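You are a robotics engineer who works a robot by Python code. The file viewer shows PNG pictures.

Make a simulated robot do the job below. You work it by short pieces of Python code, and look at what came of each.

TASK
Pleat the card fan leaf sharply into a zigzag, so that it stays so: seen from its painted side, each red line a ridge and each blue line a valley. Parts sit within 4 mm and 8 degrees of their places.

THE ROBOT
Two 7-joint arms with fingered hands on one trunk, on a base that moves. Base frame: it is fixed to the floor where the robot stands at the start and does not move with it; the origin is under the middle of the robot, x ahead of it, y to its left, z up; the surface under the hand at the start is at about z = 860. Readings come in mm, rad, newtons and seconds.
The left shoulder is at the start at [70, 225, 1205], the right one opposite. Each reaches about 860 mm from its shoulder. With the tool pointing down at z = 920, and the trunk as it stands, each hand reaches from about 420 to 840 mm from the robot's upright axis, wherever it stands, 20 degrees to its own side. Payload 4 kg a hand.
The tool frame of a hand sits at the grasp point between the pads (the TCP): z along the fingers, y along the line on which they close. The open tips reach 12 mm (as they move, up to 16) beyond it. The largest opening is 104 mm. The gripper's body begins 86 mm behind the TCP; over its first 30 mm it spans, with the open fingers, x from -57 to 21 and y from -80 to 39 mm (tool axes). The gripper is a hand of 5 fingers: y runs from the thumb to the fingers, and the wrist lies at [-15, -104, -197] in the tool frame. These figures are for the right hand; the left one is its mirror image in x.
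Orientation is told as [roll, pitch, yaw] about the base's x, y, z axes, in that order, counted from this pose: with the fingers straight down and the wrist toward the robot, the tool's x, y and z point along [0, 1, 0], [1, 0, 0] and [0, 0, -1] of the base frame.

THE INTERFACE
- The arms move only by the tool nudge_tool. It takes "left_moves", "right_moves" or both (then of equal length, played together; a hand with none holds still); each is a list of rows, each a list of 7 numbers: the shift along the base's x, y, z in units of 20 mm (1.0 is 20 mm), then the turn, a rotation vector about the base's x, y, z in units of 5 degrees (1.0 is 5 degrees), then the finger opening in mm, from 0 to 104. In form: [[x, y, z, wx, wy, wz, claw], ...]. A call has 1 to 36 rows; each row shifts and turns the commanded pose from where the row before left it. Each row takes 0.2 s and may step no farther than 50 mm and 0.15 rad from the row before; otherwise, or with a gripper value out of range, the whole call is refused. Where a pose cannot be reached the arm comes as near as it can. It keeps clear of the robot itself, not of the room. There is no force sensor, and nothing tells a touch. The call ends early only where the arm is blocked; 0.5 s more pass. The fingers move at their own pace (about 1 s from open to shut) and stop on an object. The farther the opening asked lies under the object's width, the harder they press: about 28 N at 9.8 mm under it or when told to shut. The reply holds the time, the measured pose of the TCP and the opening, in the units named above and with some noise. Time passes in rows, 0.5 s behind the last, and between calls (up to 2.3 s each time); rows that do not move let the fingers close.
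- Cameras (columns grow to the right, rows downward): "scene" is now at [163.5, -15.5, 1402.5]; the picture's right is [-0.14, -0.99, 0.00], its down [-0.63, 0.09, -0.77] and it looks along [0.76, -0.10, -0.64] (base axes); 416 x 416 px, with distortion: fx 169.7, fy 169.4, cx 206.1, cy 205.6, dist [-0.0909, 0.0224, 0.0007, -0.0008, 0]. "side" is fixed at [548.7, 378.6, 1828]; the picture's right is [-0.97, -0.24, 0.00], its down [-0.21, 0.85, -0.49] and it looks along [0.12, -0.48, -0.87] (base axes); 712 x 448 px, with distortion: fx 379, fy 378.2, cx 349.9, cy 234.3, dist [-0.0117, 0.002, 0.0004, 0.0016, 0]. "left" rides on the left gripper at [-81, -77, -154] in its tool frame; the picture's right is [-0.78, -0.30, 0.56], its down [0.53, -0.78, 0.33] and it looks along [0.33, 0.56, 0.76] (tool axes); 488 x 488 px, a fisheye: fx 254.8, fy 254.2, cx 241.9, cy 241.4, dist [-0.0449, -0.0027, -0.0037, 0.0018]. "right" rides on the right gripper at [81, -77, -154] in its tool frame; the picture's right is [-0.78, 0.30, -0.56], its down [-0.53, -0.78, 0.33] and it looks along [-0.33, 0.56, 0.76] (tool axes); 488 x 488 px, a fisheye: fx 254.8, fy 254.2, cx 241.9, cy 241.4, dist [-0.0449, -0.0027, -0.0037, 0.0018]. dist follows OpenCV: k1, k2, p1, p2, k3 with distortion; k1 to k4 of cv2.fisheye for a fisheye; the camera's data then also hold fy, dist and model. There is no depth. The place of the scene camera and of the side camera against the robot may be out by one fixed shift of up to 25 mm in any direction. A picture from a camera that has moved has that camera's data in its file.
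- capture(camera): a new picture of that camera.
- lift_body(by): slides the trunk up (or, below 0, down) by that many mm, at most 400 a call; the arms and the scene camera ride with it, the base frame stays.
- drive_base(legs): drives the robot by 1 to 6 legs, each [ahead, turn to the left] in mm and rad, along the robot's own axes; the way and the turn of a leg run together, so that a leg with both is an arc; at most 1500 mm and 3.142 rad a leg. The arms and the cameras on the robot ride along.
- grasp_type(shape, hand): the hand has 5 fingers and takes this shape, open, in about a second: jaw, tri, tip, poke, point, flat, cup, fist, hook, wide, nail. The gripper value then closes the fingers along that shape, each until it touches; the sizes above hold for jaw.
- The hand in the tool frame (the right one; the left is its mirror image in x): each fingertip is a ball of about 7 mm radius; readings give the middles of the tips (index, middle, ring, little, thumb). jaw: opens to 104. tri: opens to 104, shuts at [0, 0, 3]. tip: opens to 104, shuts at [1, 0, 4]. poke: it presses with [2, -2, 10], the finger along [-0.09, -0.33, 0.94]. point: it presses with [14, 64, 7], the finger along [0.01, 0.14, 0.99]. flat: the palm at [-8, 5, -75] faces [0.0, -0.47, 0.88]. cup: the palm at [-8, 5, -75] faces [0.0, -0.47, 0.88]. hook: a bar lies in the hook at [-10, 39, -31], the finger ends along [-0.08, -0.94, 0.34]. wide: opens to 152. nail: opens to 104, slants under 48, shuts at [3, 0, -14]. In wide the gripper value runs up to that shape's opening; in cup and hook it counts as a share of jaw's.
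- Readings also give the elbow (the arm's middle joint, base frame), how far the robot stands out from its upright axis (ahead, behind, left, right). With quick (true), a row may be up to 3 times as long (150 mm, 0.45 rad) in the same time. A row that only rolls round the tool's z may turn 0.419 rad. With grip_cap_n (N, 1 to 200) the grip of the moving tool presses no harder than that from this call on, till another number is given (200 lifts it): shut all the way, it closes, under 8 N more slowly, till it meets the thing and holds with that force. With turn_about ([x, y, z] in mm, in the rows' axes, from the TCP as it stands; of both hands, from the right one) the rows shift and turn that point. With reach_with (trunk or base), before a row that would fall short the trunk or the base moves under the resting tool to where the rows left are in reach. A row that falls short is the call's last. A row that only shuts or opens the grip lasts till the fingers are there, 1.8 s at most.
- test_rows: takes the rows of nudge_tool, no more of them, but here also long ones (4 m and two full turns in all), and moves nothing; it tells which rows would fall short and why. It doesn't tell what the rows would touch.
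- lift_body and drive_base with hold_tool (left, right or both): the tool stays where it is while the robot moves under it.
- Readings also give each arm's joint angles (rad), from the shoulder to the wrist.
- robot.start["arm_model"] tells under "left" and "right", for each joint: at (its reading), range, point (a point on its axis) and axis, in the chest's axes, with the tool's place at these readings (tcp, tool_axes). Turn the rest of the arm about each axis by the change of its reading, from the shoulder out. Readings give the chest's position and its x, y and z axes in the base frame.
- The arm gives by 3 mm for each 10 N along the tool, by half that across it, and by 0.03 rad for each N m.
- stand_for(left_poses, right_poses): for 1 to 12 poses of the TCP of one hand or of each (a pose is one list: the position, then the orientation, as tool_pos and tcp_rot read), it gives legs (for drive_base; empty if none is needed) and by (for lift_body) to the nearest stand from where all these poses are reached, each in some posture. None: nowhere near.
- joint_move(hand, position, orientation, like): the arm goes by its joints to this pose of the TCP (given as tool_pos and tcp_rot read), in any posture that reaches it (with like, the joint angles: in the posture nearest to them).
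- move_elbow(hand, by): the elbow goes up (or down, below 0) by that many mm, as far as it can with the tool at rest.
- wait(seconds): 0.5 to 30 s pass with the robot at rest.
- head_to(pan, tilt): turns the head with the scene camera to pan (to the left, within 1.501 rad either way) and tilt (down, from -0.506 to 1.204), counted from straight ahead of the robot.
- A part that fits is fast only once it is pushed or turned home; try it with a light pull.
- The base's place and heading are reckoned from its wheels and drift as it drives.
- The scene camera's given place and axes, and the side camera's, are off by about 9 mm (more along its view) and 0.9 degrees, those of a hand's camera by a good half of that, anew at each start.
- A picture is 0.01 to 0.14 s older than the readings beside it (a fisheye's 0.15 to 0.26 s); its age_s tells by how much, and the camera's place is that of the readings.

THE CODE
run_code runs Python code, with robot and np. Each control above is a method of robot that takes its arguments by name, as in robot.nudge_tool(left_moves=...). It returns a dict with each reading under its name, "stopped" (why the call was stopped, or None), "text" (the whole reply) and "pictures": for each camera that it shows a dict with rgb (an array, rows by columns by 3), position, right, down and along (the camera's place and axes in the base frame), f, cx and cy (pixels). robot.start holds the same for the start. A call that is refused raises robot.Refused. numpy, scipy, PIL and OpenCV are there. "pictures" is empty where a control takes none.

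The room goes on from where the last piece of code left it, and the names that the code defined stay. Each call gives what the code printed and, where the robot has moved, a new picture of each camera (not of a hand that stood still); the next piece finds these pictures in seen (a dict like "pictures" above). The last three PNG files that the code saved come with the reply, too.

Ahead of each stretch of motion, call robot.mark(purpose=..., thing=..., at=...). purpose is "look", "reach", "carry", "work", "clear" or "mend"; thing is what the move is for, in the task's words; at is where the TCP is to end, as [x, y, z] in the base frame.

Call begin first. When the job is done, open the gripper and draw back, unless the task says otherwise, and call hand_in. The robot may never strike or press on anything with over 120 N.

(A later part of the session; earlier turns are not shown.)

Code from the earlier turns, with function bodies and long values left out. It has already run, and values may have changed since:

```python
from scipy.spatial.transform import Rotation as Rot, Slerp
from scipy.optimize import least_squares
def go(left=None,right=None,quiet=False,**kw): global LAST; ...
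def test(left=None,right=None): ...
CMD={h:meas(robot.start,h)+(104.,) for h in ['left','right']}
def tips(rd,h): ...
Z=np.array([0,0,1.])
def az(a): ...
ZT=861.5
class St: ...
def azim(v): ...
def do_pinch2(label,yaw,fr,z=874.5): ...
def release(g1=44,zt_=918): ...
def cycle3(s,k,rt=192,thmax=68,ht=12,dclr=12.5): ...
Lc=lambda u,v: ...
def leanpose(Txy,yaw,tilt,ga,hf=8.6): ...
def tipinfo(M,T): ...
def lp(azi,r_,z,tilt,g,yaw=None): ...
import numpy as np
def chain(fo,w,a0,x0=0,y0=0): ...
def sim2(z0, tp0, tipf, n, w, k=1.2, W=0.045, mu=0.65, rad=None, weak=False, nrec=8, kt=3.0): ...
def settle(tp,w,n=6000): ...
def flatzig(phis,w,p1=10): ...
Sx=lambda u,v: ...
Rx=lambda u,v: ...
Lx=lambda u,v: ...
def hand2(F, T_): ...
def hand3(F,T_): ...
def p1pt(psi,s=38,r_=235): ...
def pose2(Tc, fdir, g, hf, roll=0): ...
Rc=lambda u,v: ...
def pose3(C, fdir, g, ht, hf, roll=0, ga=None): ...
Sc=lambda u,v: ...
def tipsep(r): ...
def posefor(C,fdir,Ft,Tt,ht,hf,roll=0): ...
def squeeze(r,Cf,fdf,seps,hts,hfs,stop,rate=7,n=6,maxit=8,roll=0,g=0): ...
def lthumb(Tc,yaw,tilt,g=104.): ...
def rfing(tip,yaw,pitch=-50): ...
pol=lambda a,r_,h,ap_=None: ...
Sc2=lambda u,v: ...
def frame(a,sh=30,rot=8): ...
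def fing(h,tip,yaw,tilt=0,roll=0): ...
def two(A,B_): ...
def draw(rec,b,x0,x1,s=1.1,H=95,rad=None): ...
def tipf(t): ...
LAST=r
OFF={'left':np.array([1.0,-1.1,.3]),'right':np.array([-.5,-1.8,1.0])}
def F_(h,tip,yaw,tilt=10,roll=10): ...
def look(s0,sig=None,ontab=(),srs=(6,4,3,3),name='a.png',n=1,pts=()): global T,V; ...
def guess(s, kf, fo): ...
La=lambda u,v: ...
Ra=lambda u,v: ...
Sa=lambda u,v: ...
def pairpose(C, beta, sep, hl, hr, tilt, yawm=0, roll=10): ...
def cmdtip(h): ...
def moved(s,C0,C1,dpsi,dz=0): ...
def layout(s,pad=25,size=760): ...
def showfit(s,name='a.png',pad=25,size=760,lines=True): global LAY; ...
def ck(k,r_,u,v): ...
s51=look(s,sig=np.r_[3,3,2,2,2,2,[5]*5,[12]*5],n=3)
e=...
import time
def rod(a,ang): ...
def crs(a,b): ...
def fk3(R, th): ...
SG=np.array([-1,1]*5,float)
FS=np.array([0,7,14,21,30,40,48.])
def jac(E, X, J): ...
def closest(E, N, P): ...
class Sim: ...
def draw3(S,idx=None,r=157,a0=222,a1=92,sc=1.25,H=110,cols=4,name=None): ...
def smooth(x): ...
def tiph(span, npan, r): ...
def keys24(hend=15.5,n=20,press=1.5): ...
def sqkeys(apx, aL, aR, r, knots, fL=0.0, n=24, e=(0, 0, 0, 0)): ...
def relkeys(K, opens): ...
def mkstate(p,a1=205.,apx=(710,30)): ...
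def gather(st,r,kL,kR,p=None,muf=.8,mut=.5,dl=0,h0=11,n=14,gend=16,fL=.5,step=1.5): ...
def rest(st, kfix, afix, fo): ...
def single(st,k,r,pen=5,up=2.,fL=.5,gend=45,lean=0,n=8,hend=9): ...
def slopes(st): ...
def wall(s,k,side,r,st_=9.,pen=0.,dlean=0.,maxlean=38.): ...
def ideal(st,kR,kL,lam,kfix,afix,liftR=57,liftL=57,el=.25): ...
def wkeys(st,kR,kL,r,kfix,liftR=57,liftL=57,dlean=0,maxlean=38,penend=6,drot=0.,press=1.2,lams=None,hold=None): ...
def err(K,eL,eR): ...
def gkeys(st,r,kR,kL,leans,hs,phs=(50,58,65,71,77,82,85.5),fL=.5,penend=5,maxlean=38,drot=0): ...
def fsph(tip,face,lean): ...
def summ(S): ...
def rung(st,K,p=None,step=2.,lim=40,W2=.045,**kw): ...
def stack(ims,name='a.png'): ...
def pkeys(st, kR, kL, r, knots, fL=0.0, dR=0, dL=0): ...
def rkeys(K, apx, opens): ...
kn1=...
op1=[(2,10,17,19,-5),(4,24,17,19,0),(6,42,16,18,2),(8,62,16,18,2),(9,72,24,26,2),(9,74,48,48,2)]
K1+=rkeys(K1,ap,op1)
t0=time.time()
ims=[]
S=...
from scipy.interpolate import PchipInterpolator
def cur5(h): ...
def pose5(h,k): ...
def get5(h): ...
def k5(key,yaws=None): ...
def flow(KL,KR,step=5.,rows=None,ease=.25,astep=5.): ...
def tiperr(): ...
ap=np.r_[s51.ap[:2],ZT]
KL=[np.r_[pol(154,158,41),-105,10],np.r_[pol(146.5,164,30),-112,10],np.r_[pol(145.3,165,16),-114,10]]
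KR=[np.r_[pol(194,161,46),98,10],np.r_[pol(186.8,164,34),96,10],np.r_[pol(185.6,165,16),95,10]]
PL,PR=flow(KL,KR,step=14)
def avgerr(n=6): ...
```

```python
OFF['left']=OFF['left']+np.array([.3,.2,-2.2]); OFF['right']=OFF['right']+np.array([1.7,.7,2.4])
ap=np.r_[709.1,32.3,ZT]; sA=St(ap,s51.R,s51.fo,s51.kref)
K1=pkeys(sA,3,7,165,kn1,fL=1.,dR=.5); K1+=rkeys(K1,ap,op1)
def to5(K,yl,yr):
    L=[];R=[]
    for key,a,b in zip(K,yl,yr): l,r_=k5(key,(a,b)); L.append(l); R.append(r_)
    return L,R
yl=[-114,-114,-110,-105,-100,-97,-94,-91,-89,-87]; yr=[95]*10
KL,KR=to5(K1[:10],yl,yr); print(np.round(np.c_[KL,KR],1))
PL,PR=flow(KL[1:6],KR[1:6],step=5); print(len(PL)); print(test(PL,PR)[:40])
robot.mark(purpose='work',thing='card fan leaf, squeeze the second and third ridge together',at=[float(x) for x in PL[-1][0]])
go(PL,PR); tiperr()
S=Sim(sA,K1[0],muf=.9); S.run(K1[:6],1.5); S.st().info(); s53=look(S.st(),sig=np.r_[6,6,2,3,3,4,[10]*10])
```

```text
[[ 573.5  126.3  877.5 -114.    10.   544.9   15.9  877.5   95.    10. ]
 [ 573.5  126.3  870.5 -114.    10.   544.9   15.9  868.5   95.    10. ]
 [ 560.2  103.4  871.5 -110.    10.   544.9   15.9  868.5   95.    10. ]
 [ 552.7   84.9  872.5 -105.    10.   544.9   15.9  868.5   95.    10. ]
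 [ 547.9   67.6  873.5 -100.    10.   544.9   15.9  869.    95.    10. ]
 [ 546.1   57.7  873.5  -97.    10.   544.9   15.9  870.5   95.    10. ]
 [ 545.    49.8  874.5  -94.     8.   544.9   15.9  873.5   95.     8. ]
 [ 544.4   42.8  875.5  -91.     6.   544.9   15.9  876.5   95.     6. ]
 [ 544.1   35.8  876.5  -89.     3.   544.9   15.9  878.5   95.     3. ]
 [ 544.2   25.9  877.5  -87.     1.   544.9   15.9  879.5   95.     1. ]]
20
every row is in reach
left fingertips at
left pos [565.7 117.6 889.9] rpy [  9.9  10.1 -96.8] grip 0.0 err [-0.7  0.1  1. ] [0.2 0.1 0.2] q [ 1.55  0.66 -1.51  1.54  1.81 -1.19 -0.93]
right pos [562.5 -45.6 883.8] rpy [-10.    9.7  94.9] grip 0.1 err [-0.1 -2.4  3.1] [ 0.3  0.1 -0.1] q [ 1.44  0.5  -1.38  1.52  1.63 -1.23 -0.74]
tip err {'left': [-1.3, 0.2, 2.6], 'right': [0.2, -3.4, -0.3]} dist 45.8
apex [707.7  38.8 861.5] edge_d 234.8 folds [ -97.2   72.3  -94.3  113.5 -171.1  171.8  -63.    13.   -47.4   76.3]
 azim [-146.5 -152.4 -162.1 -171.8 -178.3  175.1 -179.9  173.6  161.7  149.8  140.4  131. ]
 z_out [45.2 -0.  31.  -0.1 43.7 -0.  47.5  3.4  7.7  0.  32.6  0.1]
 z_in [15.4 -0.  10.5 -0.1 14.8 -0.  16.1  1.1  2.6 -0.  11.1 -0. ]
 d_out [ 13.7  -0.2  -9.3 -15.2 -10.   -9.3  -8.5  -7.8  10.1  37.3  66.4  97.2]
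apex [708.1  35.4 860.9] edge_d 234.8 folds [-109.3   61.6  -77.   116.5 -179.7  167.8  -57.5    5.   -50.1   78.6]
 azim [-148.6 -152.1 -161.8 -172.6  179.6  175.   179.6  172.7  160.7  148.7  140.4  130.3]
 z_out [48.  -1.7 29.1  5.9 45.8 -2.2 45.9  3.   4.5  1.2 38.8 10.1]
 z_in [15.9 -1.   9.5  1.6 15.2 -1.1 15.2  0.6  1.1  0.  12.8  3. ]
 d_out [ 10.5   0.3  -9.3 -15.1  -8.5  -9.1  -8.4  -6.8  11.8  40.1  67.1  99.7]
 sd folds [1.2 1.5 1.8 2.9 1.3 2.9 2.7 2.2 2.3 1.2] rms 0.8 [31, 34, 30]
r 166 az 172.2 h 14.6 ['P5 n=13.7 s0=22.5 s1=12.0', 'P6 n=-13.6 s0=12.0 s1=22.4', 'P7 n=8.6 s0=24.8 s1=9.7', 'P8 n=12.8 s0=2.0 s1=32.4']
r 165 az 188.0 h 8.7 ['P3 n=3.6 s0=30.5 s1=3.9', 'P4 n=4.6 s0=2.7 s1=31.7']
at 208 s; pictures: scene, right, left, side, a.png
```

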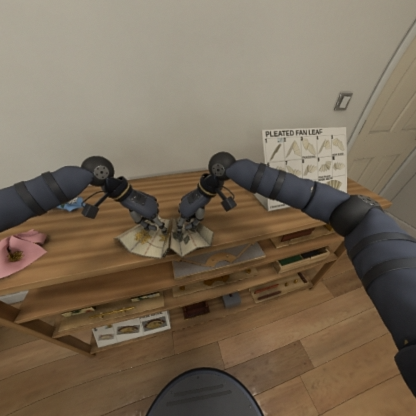

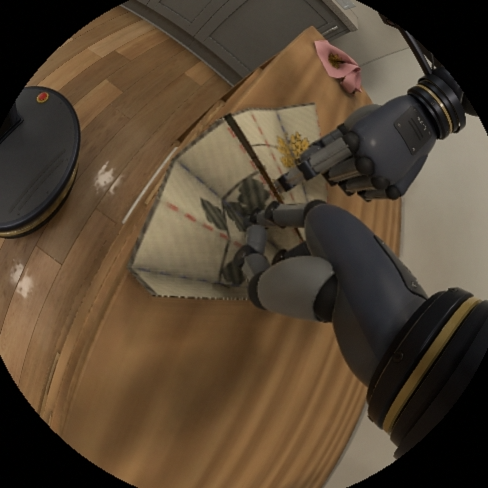

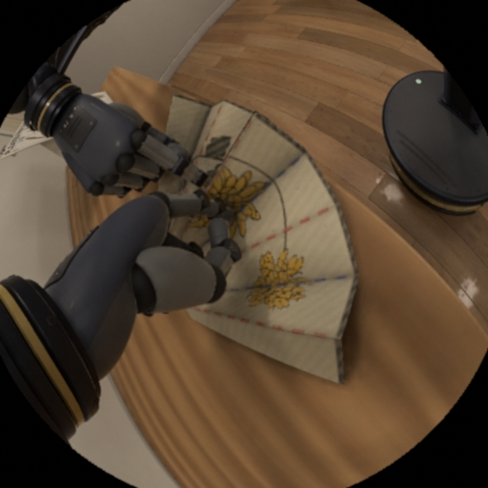

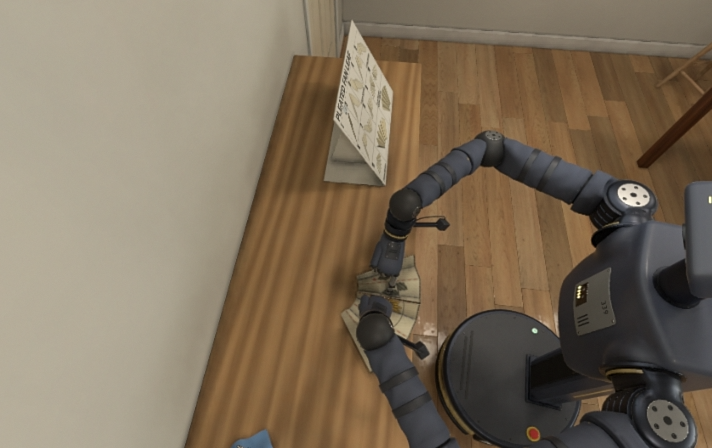

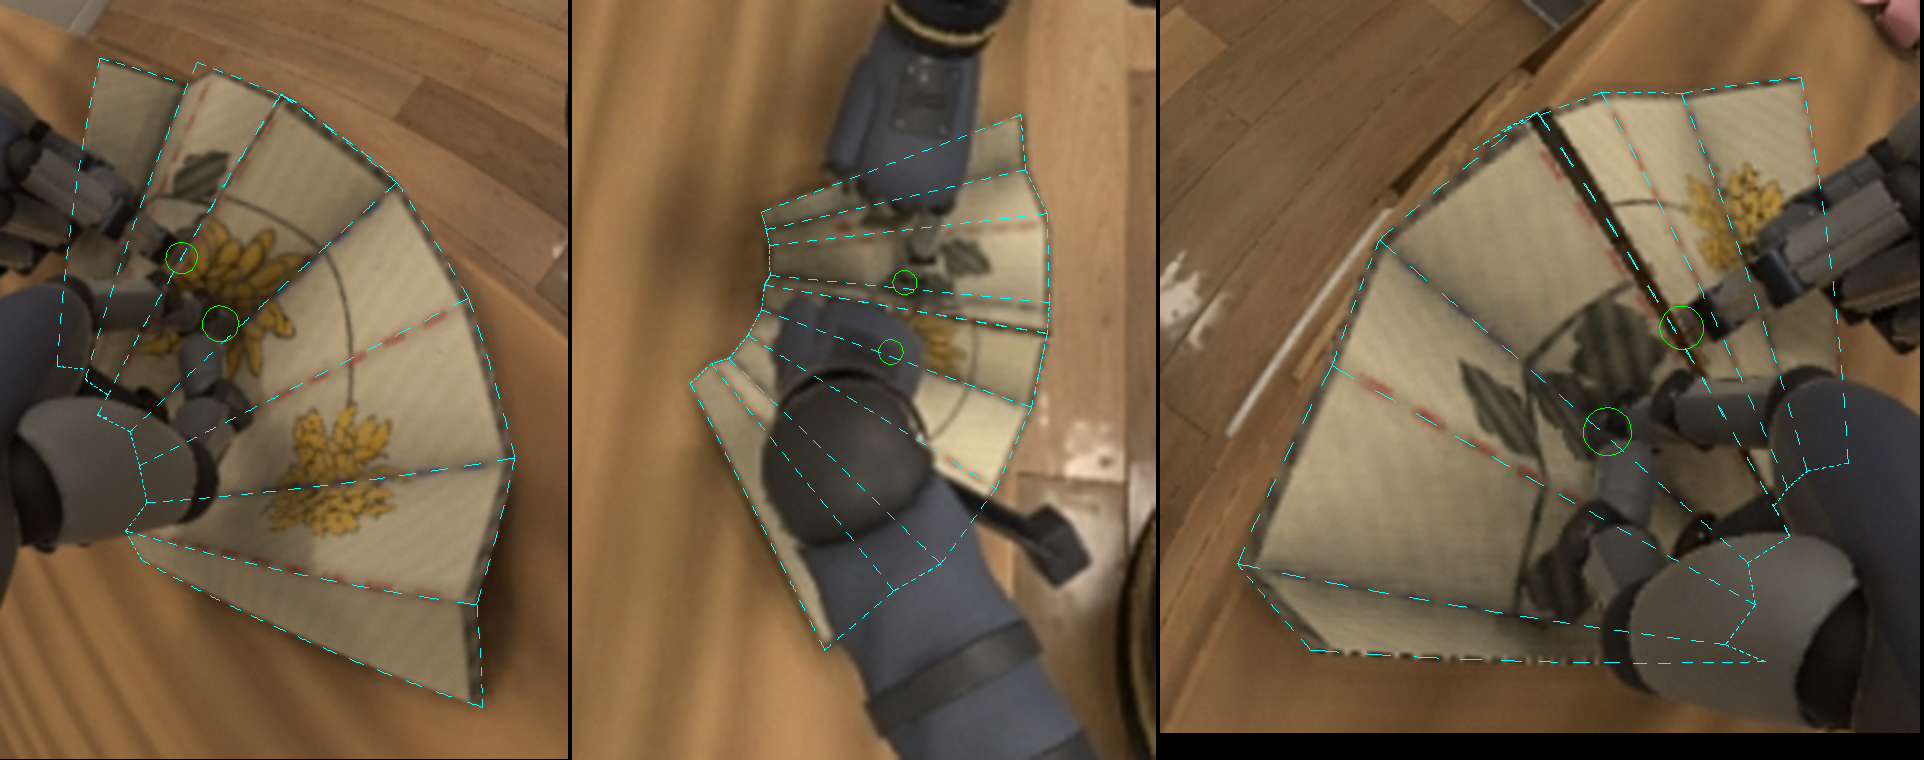

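```python
KL[9]=KL[9]+np.r_[0,-1.5,0,0,0]
PL,PR=flow(KL[6:10],KR[6:10],step=4); print(len(PL)); print(test(PL,PR)[:30])
robot.mark(purpose='work',thing='card fan leaf, press the second and third ridge and the valley between them flat',at=[float(x) for x in PL[-1][0]])
go(PL,PR); tiperr()
S.run(K1[6:10],1.5); S.st().info(); s54=look(S.st(),sig=np.r_[6,8,2,3,3,4,[10]*3,3,3,3,[10]*4])
```

```text
10
every row is in reach
left fin
left pos [554.9  89.4 882.9] rpy [  9.9   1.  -86.6] grip 96.1 err [ 1.   1.2 -0.2] [-0.   0.1  0.4] q [ 1.48  0.72 -1.48  1.66  1.75 -1.   -0.7 ]
right pos [562.6 -48.  881.2] rpy [-10.1   1.3  95.1] grip 96.0 err [-0.1 -3.5  1.3] [-0.3 -0.1  0.1] q [ 1.37  0.56 -1.32  1.54  1.71 -1.14 -0.83]
tip err {'left': [0.7, 7.3, -0.2], 'right': [-0.1, -7.3, -4.2]} dist 23.2
apex [705.6  39.9 861.5] edge_d 232.9 folds [ -97.3   39.3  -99.8  175.3 -174.1  175.3  -90.3    0.2  -46.9   76.8]
 azim [-145.9 -149.4 -160.4 -171.9 -173.3 -172.9 -174.6 -173.9  174.2  162.2  153.4  143.5]
 z_out [49.8 -0.  21.2  6.8 58.3  6.5 57.9  6.1  3.2 -0.  35.7  6. ]
 z_in [16.9 -0.   7.2  2.3 19.8  2.2 19.7  2.1  1.1 -0.  12.1  2. ]
 d_out [ 13.7   2.8 -10.7 -17.  -10.2 -17.  -10.2 -17.  -10.2   7.1  28.2  53.5]
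apex [708.   30.9 862. ] edge_d 234.0 folds [ -96.5   38.2 -108.   176.2 -176.1  167.6  -74.9   -2.7  -51.1   78.1]
 azim [-149.3 -152.3 -163.5 -174.9 -175.  -175.7 -175.8 -178.3  169.8  157.8  150.   139.5]
 z_out [50.1 -0.4 18.   1.6 53.6  1.7 53.6  2.8 -0.5 -1.3 38.8 13.5]
 z_in [17.4  0.2  6.5  0.9 18.6  0.9 18.6  1.3  0.2 -0.1 13.5  5. ]
 d_out [  8.6  -0.7 -12.4 -15.7 -10.1 -15.6  -9.8 -14.7  -4.   17.2  38.2  67.3]
 sd folds [1.5 2.3 1.9 1.8 1.7 1.7 2.5 3.5 3.  1.2] rms 0.89 [34, 27, 27]
r 164 az 179.7 h 15.8 ['P4 n=-15.2 s0=14.6 s1=19.5', 'P5 n=13.8 s0=20.4 s1=13.7', 'P6 n=-12.9 s0=14.6 s1=19.5', 'P7 n=8.4 s0=21.8 s1=12.3', 'P8 n=14.1 s0=4.9 s1=29.1']
r 165 az 187.8 h 13.8 ['P3 n=9.4 s0=23.1 s1=11.4', 'P4 n=7.9 s0=12.5 s1=22.0', 'P5 n=-9.3 s0=21.4 s1=13.0', 'P6 n=10.2 s0=12.4 s1=22.1', 'P7 n=-14.7 s0=19.4 s1=15.0']
at 210 s; pictures: scene, right, left, side, a.png
```

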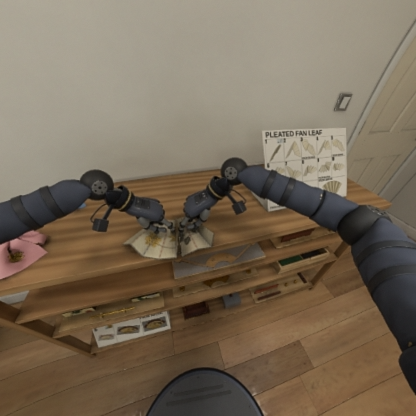

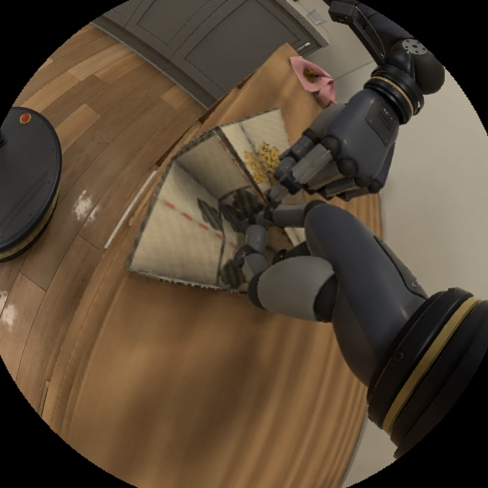

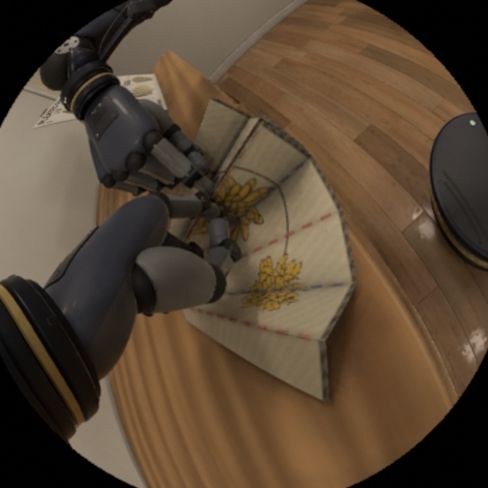

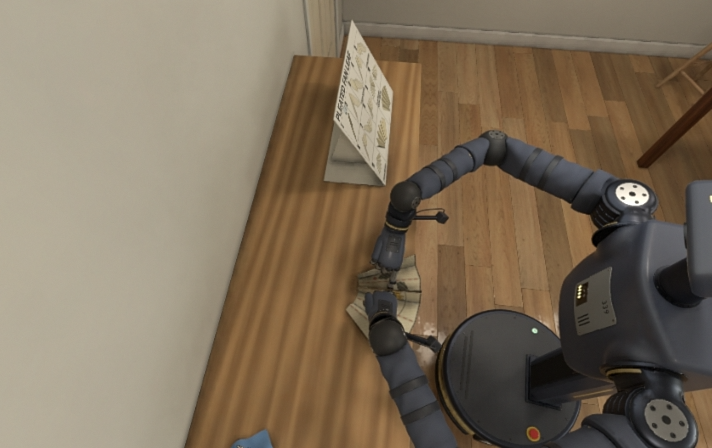

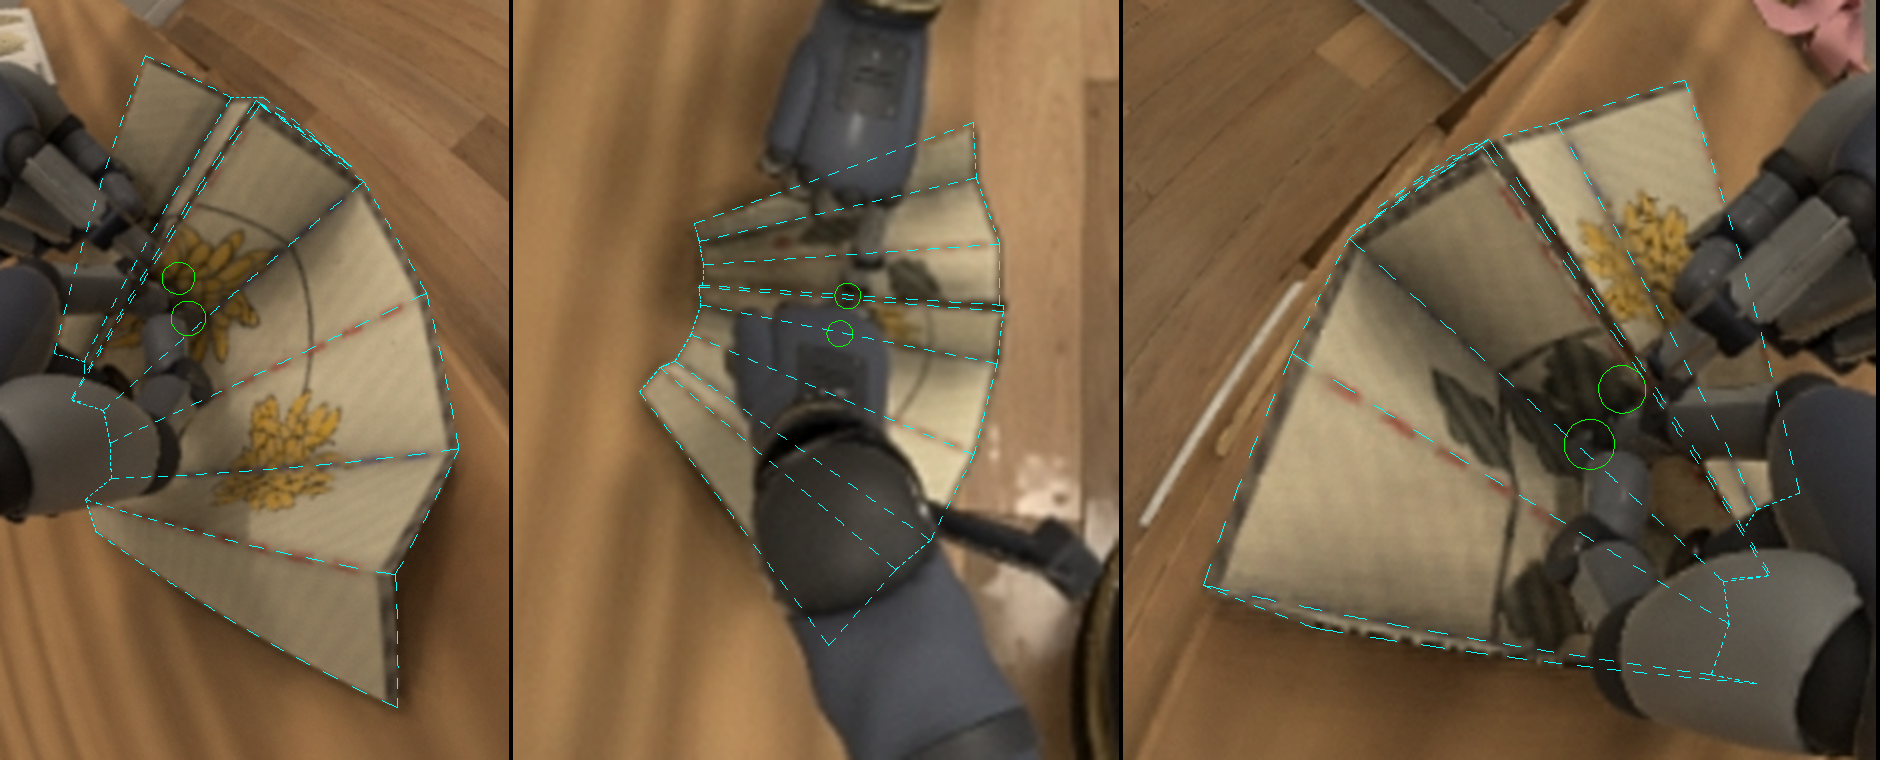

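```python
sh=az(7.6)*22+Z*2
l0,r0=get5('left'),get5('right')
PL,PR=flow([l0+np.r_[sh,0,0]],[r0+np.r_[sh,0,0]],step=1.7); n1=len(PL)
robot.mark(purpose='work',thing='card fan leaf, hold the pressed pleats and slide them in from the edge',at=[float(x) for x in PL[-1][0]])
go(PL,PR); tiperr()
ap=np.r_[708,32,ZT]+np.r_[sh[:2],0]
l1,r1=get5('left'),get5('right'); aL=azim(l1[:3]-ap)%360; aR=azim(r1[:3]-ap)%360; print(aL,aR)
KL=[];KR=[]
for (dl,dr,hl,hr,ln),yl_,yr_ in zip([(4,11,18,21,-5),(6,25,17,20,0),(8,43,16,18,2),(9,62,16,18,2),(10,72,26,28,2),(14,72,40,50,2)],(-87,-87,-88,-88,-89,-92),(97,100,104,108,110,108)):
    KL.append(np.r_[pol(aL-np.degrees(dl/165),165,hl),yl_,8+ln]); KR.append(np.r_[pol(aR+np.degrees(dr/165),165,hr),yr_,8+ln])
KL+=[np.r_[pol(168,195,44),-100,10],np.r_[pol(156,222,42),-110,10]]; KR+=[np.r_[pol(196,192,62),98,10],np.r_[pol(181,222,58),88,10]]
PL,PR=flow(KL,KR,rows=[2,2,2,2.2,1.6,1.6,2.6,3]); print(len(PL),test(PL,PR)[:30])
robot.mark(purpose='clear',thing='card fan leaf, let the pressed pleats open',at=[float(x) for x in PR[11][0]])
go(PL[:12],PR[:12],quiet=True)
robot.mark(purpose='reach',thing='card fan leaf, the valleys beside the fourth ridge',at=[float(x) for x in PR[-1][0]])
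go(PL[12:],PR[12:]); tiperr()
g=rest(St(ap,s54.R,s54.fo,s54.kref),7,178,np.array([97,51,79,101,104,101,52,18,51,76])*SG)
s55=look(g,sig=np.r_[10,10,2,2,2,6,[8]*10],srs=(10,8,6,4,3,3))
```

```text
left pos [575.7  95.  884.2] rpy [  9.9   1.3 -86.7] grip 96.1 err [ 0.   3.9 -0.9] [0.3 0.2 0.3] q [ 1.47  0.68 -1.47  1.56  1.78 -1.03 -0.77]
right pos [586.4 -48.4 881.3] rpy [-10.1   1.4  95.1] grip 0.1 err [ 1.9 -6.8 -0.6] [-0.4 -0.1  0.1] q [ 1.37  0.52 -1.31  1.42  1.73 -1.16 -0.9 ]
tip err {'left': [0.1, 7.0, -0.5], 'right': [1.4, -6.1, -4.3]} dist 21.8
182.67409866852825 185.64641548595552
20 every row is in reach
left fin
left pos [559.8 178.9 917.4] rpy [  10.     9.9 -109.7] grip 0.3 err [-0.4  0.2 -1.5] [-0.1  0.1  0.3] q [ 1.55  0.77 -1.43  1.5   1.93 -1.38 -1.27]
right pos [516.5 -31.  932. ] rpy [-10.   10.   87.9] grip 95.8 err [-1.5 -1.1  2.3] [-0. -0. -0.] q [ 1.54  0.53 -1.38  1.73  1.59 -1.25 -0.41]
tip err {'left': [-1.7, 0.4, 0.9], 'right': [-2.0, -0.5, -0.8]} dist 98.1
apex [720.8  11.6 861.4] edge_d 244.2 folds [-102.4   59.6  -71.    96.  -110.    97.8  -44.    11.2  -48.    78.4]
 azim [-132.7 -137.2 -147.2 -157.9 -166.6 -173.9  179.5  170.5  158.5  146.7  137.2  128.2]
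 z_out [47.4 -1.  28.1  4.7 40.8 -0.9 42.6  7.7  8.9 -0.4 31.5 -3.2]
 z_in [16.  -0.4  9.5  1.5 13.8 -0.4 14.4  2.5  3.  -0.2 10.6 -1.2]
 d_out [ 55.4  40.   19.5   2.2  -1.2  -5.7   0.4   5.3  25.8  55.2  86.2 117. ]
 sd folds [1.5 2.1 1.9 1.1 1.  1.  1.6 1.9 2.1 1.4] rms 0.68 [19, 44, 54]
r 230 az 149.8 h 42.9 []
r 223 az 175.0 h 57.2 []
at 219 s; pictures: scene, right, left, side, a.png
```

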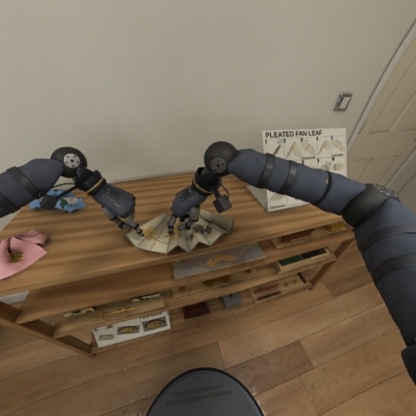

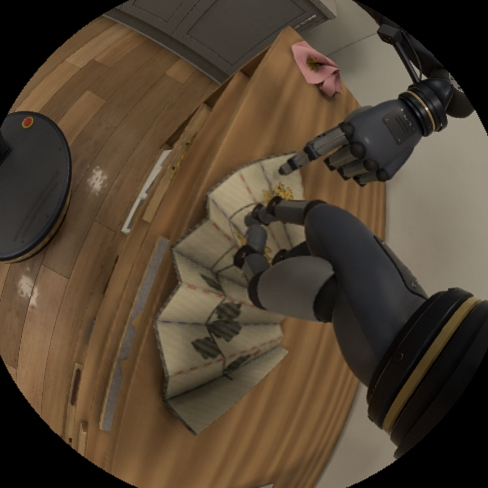

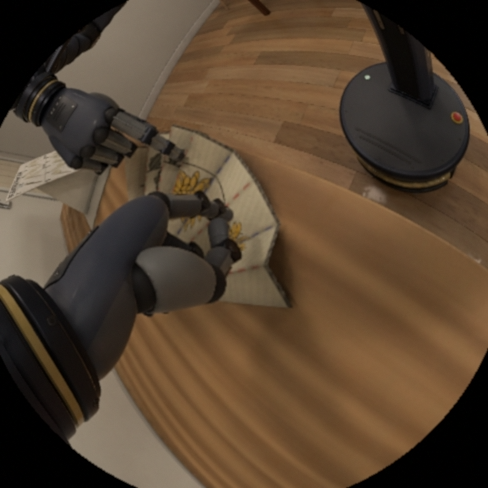

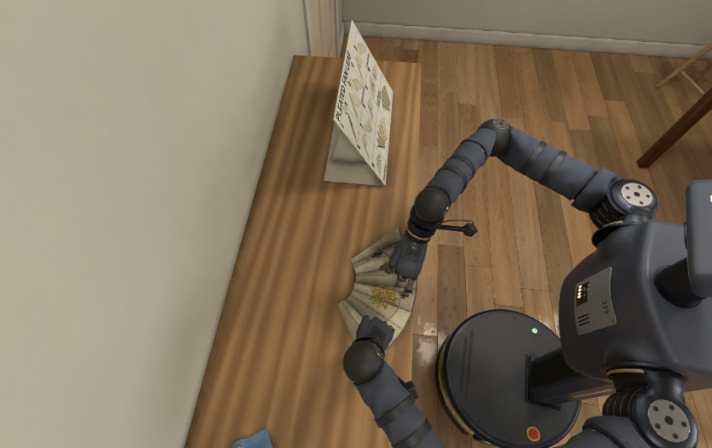

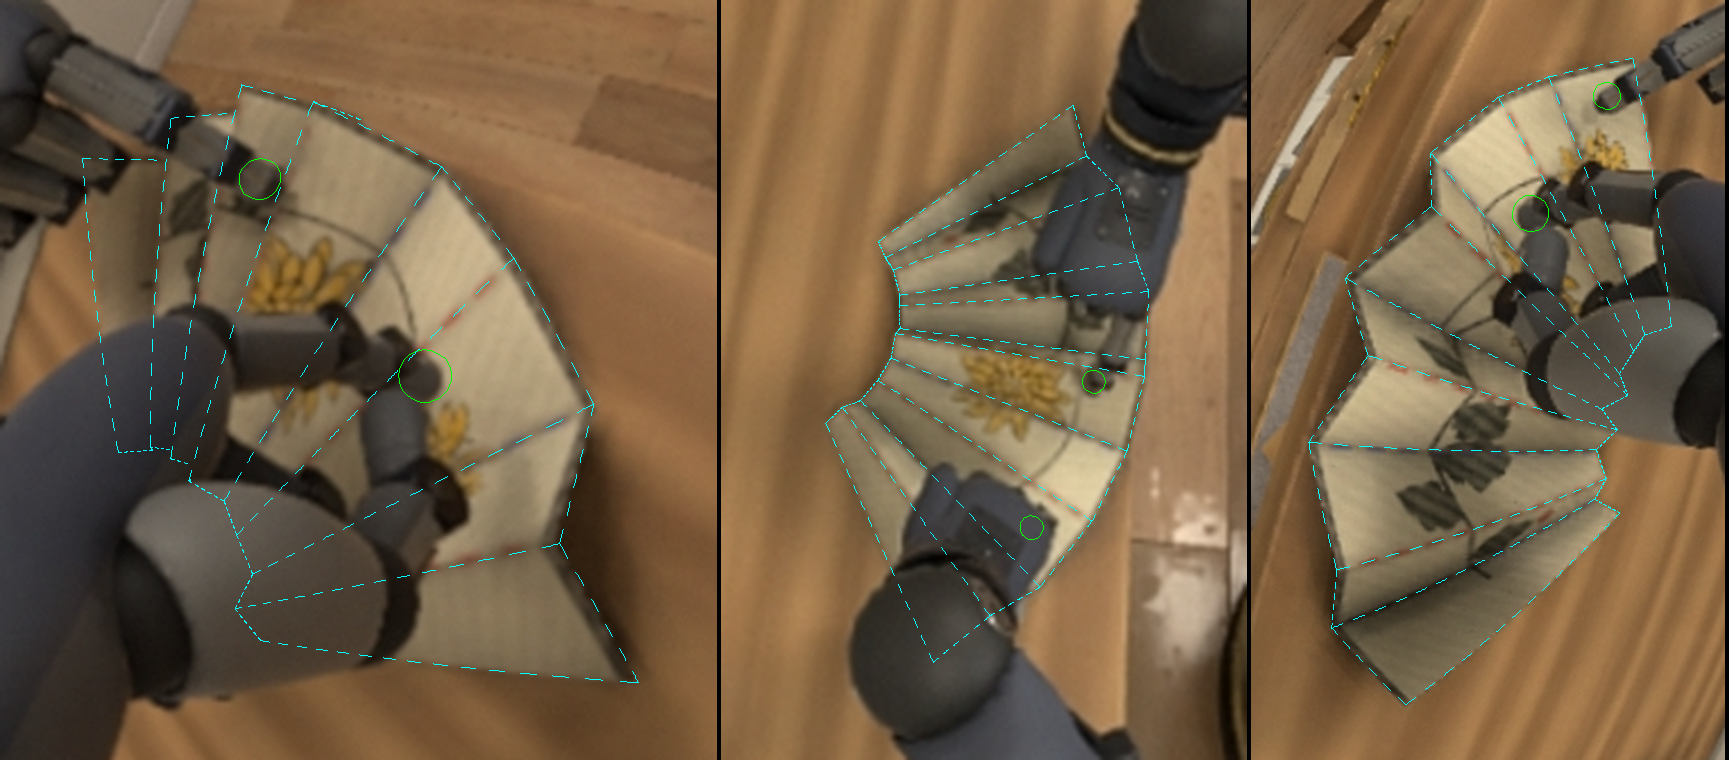

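```python
s55=look(s55,sig=np.r_[4,4,2,2,2,3,[6]*10],srs=(4,3,3),n=4,ontab=(1,5,9,11),name='b.png')
def single2(st,k,r,penL,penR,dL,dR,gend,n=10,hend=8.5,lean=2,fL=1.):
    # dL, dR: start of the tips from the valley lines toward the ridge (mm)
    apx=np.r_[st.ap[:2],ZT]; E=st.M()[1]; aL=azim(E[k+1])%360+np.degrees(dL/r); aR=azim(E[k-1])%360-np.degrees(dR/r); g0=np.radians(aR-aL)*r; K=[]
    def key(g,hl,hr):
        d=np.degrees((g0-g)/r); return (fsph(pol(aL+d*fL,r,hl,apx),aL+d*fL+90,lean),fsph(pol(aR-d*(1-fL),r,hr,apx),aR-d*(1-fL)-90,lean))
    K=[key(g0,20,20),key(g0,8-penL,8-penR)]
    for u in np.arange(1,n+1)/n: K.append(key(g0+(gend-g0)*u,np.interp(u,[.3,.7,1],[8-penL,7,hend]),np.interp(u,[.3,.7,1],[8-penR,7,hend])))
    return K
p55=np.abs(s55.fo); p55[7]=14
t0=time.time(); ims=[]
for muf,mut in ((.8,.5),(1.,.5),(1.,.8)):
  for penL,penR,dL,dR in ((3,2,1.5,0),(3,2,1.5,-6),(5,1,1.5,-4)):
    K=single2(s55,8,238,penL,penR,dL,dR,62); S=Sim(s55,K[0],muf=muf,mut=mut,p=p55); S.run(K,1.); print(muf,mut,penL,penR,dL,dR,summ(S),round(time.time()-t0)); ims.append(draw3(S,idx=[1,2,3,4,6,11],cols=6,r=238,a0=200,a1=125,sc=1.,H=80))
stack(ims)
```

```text
apex [720.8  11.8 861.6] edge_d 244.2 folds [-103.    60.4  -71.2   95.5 -110.4   98.   -43.3   10.8  -49.8   78.4]
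 azim [-132.8 -137.2 -147.1 -157.9 -166.6 -173.9  179.6  170.6  158.6  146.8  137.4  128.2]
 z_out [48.4 -0.1 29.2  5.4 41.3 -0.3 43.5  8.7  9.5  0.1 33.1 -0.5]
 z_in [16.5  0.1 10.   1.9 14.1 -0.  14.9  3.1  3.3  0.1 11.4 -0.1]
 d_out [ 55.2  39.9  19.6   2.3  -1.1  -5.7   0.4   5.3  25.8  55.1  85.4 116.8]
 sd folds [1.4 1.7 1.5 1.  1.  1.  1.6 1.7 1.4 1.4] rms 0.64 [20, 44, 56]
r 230 az 149.8 h 42.9 []
r 223 az 175.0 h 57.2 []
0.8 0.5 3 2 1.5 0 set 103 60 71 95 96 80 43 14 49 78 up 8 Fmax 9 3
0.8 0.5 3 2 1.5 -6 set 103 60 71 95 74 33 43 58 49 51 up 8 Fmax 12 11
0.8 0.5 5 1 1.5 -4 set 103 60 71 95 86 64 43 52 49 54 up 6 Fmax 18 16
1.0 0.5 3 2 1.5 0 set 103 60 71 95 90 71 43 51 49 54 up 7 Fmax 14 20
1.0 0.5 3 2 1.5 -6 set 103 60 71 95 71 25 43 58 49 51 up 8 Fmax 12 27
1.0 0.5 5 1 1.5 -4 set 103 60 71 95 86 62 43 54 49 53 up 6 Fmax 18 32
1.0 0.8 3 2 1.5 0 set 103 60 71 95 92 75 43 51 49 53 up 7 Fmax 17 37
1.0 0.8 3 2 1.5 -6 set 103 60 71 95 74 35 43 56 49 51 up 8 Fmax 14 48
1.0 0.8 5 1 1.5 -4 set 103 60 71 95 91 72 43 50 49 53 up 7 Fmax 21 57
at 219 s; pictures: b.png, a.png
```

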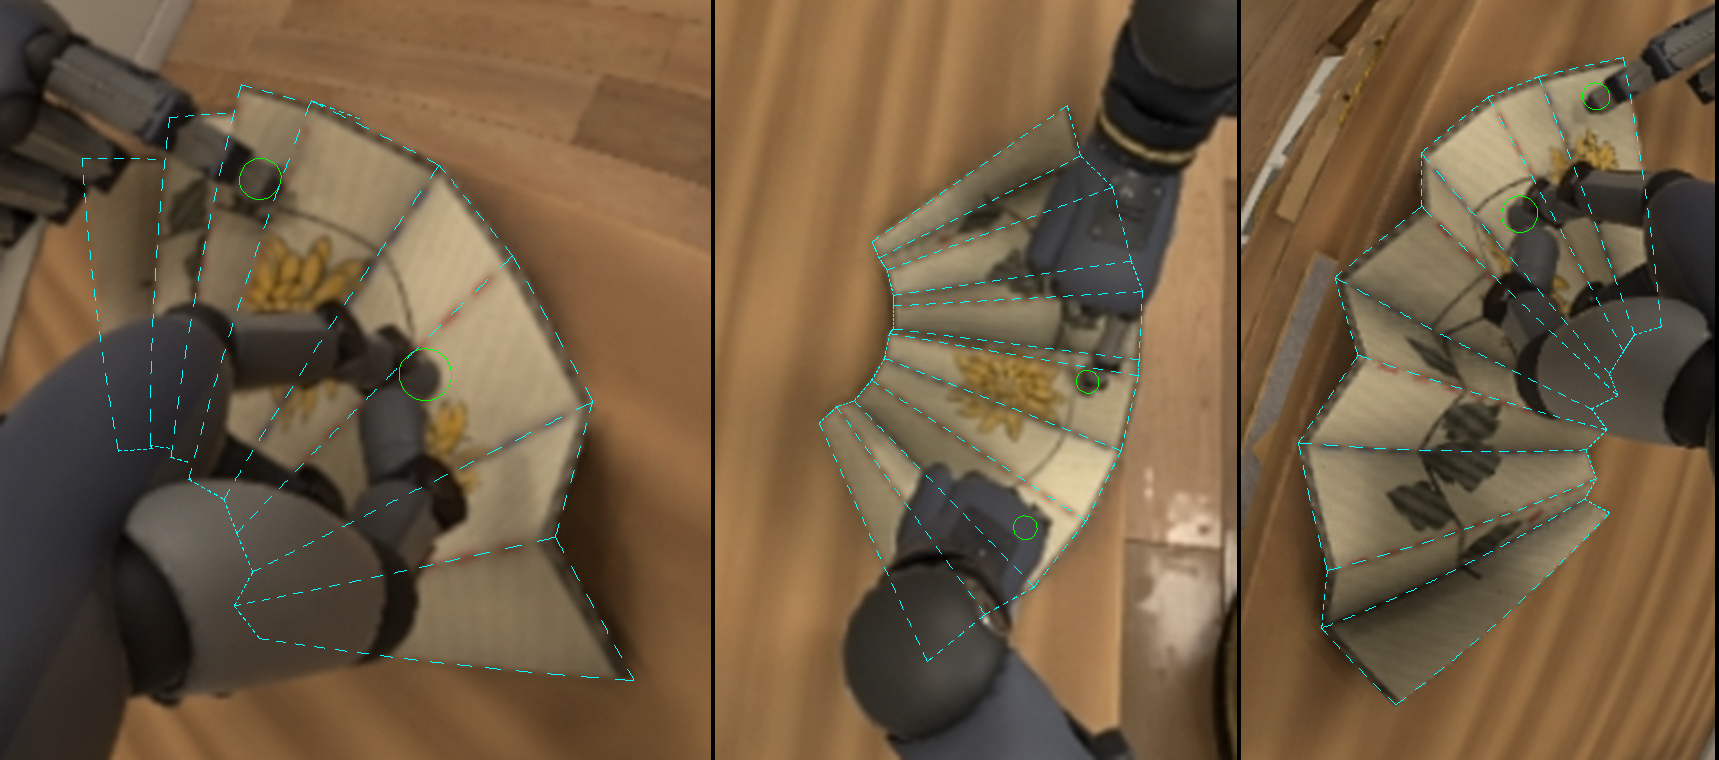

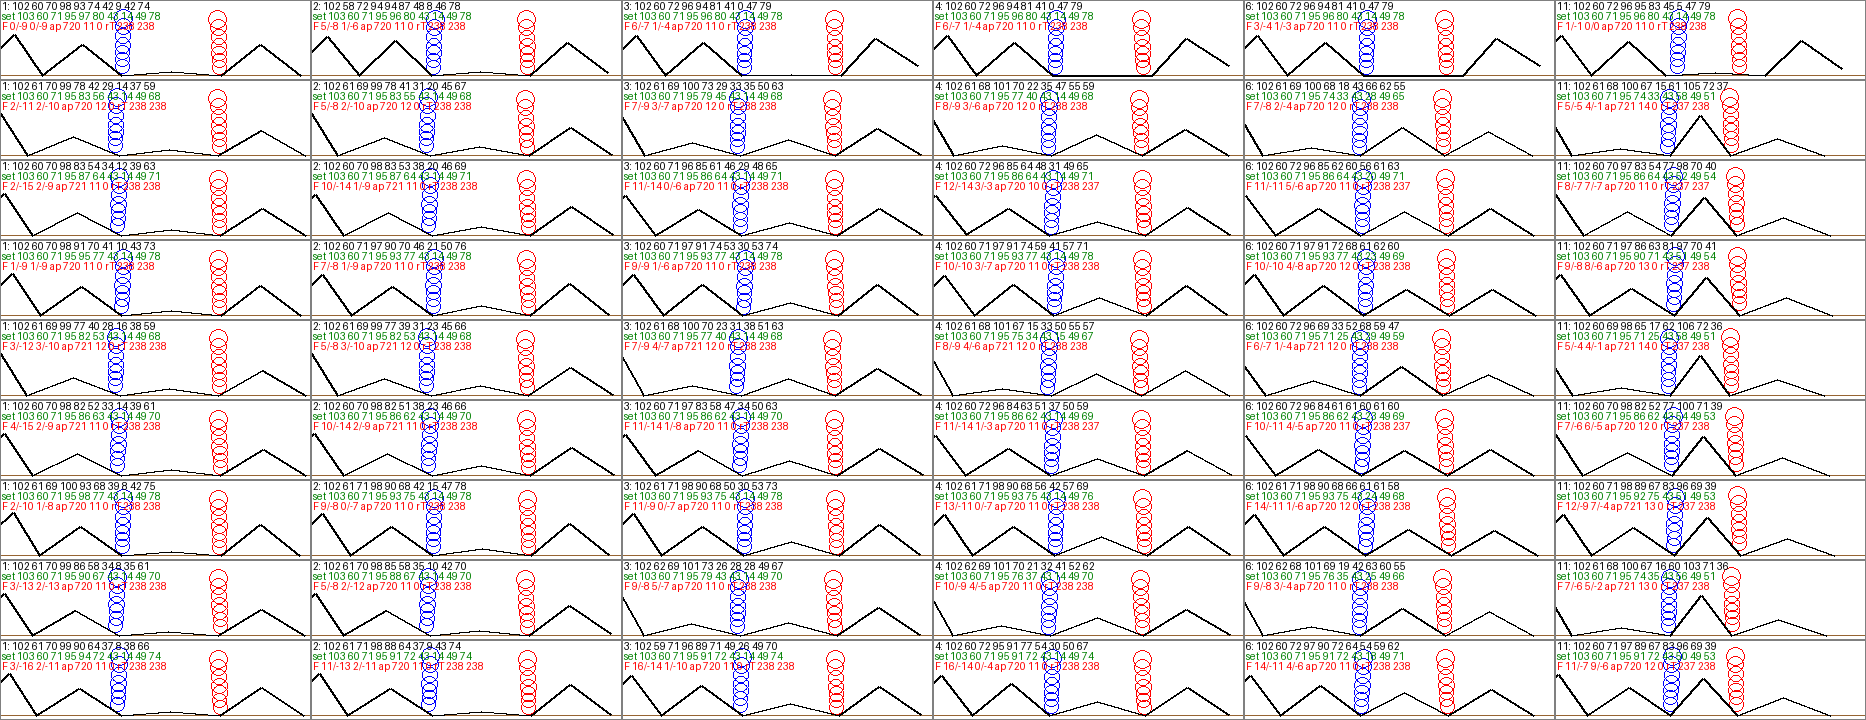

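```python
def single3(st,k,r,rows,lean=2):
    # rows: left tip from its valley toward the ridge (mm), its height, the same for the right tip
    apx=np.r_[st.ap[:2],ZT]; E=st.M()[1]; aL=azim(E[k+1])%360; aR=azim(E[k-1])%360; K=[]
    for dl,hl,dr,hr in rows:
        l=aL+np.degrees(dl/r); rr=aR-np.degrees(dr/r); K.append((fsph(pol(l,r,hl,apx),l+90,lean),fsph(pol(rr,r,hr,apx),rr-90,lean)))
    return K
rowsS=[(0,22,-3,22),(0,4,-3,7.5),(4,3.5,-2.5,7),(9,3.5,-1,7),(15,4.5,1,7),(23,6.5,2.5,7.5),(33,8,3.5,8.5),(38,8.5,4,9)]
t0=time.time(); ims=[]; tg=az(158+90)
for muf,mut,eL,eR in ((.8,.5,(0,0),(0,0)),(1,.7,(0,0),(0,0)),(.9,.6,(2,0),(2,0)),(.9,.6,(-2,0),(-2,0)),(.9,.6,(2,1),(-2,1)),(.9,.6,(-2,-1.5),(2,-1.5))):
    K=err(single3(s55,8,238,rowsS),tg*eL[0]+Z*eL[1],tg*eR[0]+Z*eR[1]); S=Sim(s55,K[0],muf=muf,mut=mut,p=p55); S.run(K,1.2); print(muf,mut,eL,eR,summ(S),round(time.time()-t0)); ims.append(draw3(S,idx=[1,2,3,4,5,7],cols=6,r=238,a0=200,a1=125,sc=1.,H=80))
stack(ims)
```

```text
0.8 0.5 (0, 0) (0, 0) set 103 60 71 95 85 63 43 56 49 52 up 7 Fmax 17 5
1 0.7 (0, 0) (0, 0) set 103 60 71 95 87 65 43 58 49 50 up 7 Fmax 19 12
0.9 0.6 (2, 0) (2, 0) set 103 60 71 95 84 59 43 59 49 50 up 6 Fmax 17 17
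0.9 0.6 (-2, 0) (-2, 0) set 103 60 71 95 91 72 43 55 44 48 up 7 Fmax 17 23
0.9 0.6 (2, 1) (-2, 1) set 103 60 71 95 101 89 43 14 49 78 up 8 Fmax 13 25
0.9 0.6 (-2, -1.5) (2, -1.5) set 103 60 71 95 77 41 43 59 39 37 up 7 Fmax 20 29
at 219 s; pictures: a.png
```

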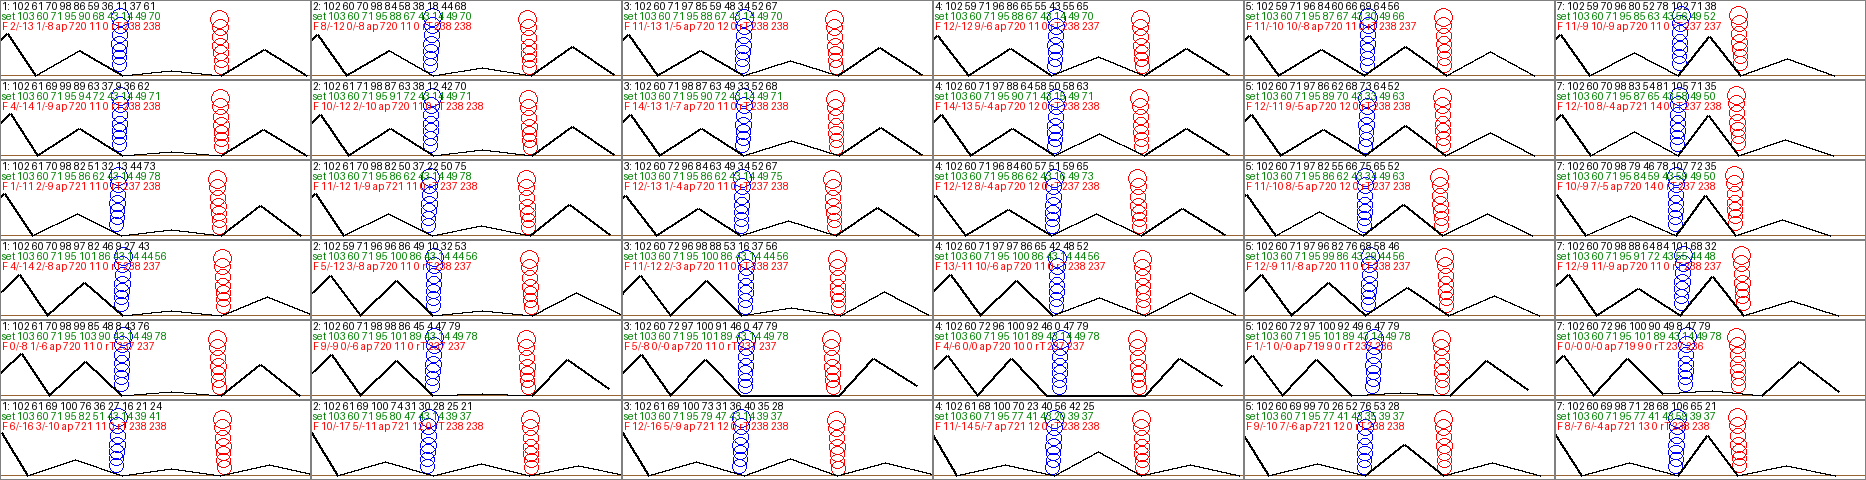

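```python
ap=np.r_[s55.ap[:2],ZT]; KS=single3(s55,8,238,rowsS)
KL,KR=to5(KS,[-113]*3+[-112,-111,-110,-108,-107],[84]*8)
a=KL[0].copy(); a[2]=ZT+17; b=KR[0].copy(); b[2]=ZT+24
PL,PR=flow([np.r_[pol(147.6,236,30),-112,10],a],[np.r_[pol(172,234,42),85,10],b],step=11); print(len(PL),test(PL,PR)[:30])
robot.mark(purpose='reach',thing='card fan leaf, the valleys beside the fourth ridge',at=[float(x) for x in PR[-1][0]])
go(PL,PR); tiperr(); s56=look(s55,sig=np.r_[3,3,1,1,1,2,[3]*10],srs=(4,3,3),n=3,ontab=(1,5,9,11))
```

```text
5 every row is in reach
left fin
left pos [557.2 192.1 892.1] rpy [  10.     9.9 -112.8] grip 0.3 err [-0.4 -1.9 -1.8] [-0.   0.   0.2] q [ 1.49  0.79 -1.43  1.49  1.93 -1.38 -1.37]
right pos [490.2 -16.  896.6] rpy [-9.9 10.  84.1] grip 95.8 err [-1.2 -2.3  0.9] [0.  0.1 0.1] q [ 1.49  0.52 -1.43  1.84  1.46 -1.19 -0.22]
tip err {'left': [-1.8, -1.5, 0.6], 'right': [-1.9, -1.7, -2.1]} dist 101.4
apex [720.6  12.  862. ] edge_d 244.0 folds [-102.9   61.6  -72.2   95.6 -110.    98.1  -44.8   12.6  -50.8   79.5]
 azim [-132.8 -137.3 -147.2 -157.8 -166.5 -173.8  179.6  170.6  158.6  146.9  137.6  128.5]
 z_out [47.8 -0.5 29.2  4.7 40.7 -0.8 42.9  7.9  9.9  0.1 33.4 -0.5]
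 z_in [16.6  0.2 10.3  1.9 14.2  0.1 14.9  3.   3.7  0.4 11.7  0.2]
 d_out [ 55.   39.5  19.3   2.1  -1.4  -5.9   0.    5.   25.4  54.6  84.7 115.8]
 sd folds [1.6 1.4 1.5 0.9 1.1 0.9 1.4 1.3 1.3 1.3] rms 0.69 [21, 50, 48]
r 239 az 147.3 h 17.6 ['P10 n=14.7 s0=9.8 s1=40.0']
r 240 az 171.8 h 21.9 ['P7 n=7.3 s0=37.0 s1=13.1', 'P8 n=14.4 s0=-4.2 s1=54.0']
at 221 s; pictures: scene, right, left, side, a.png
```

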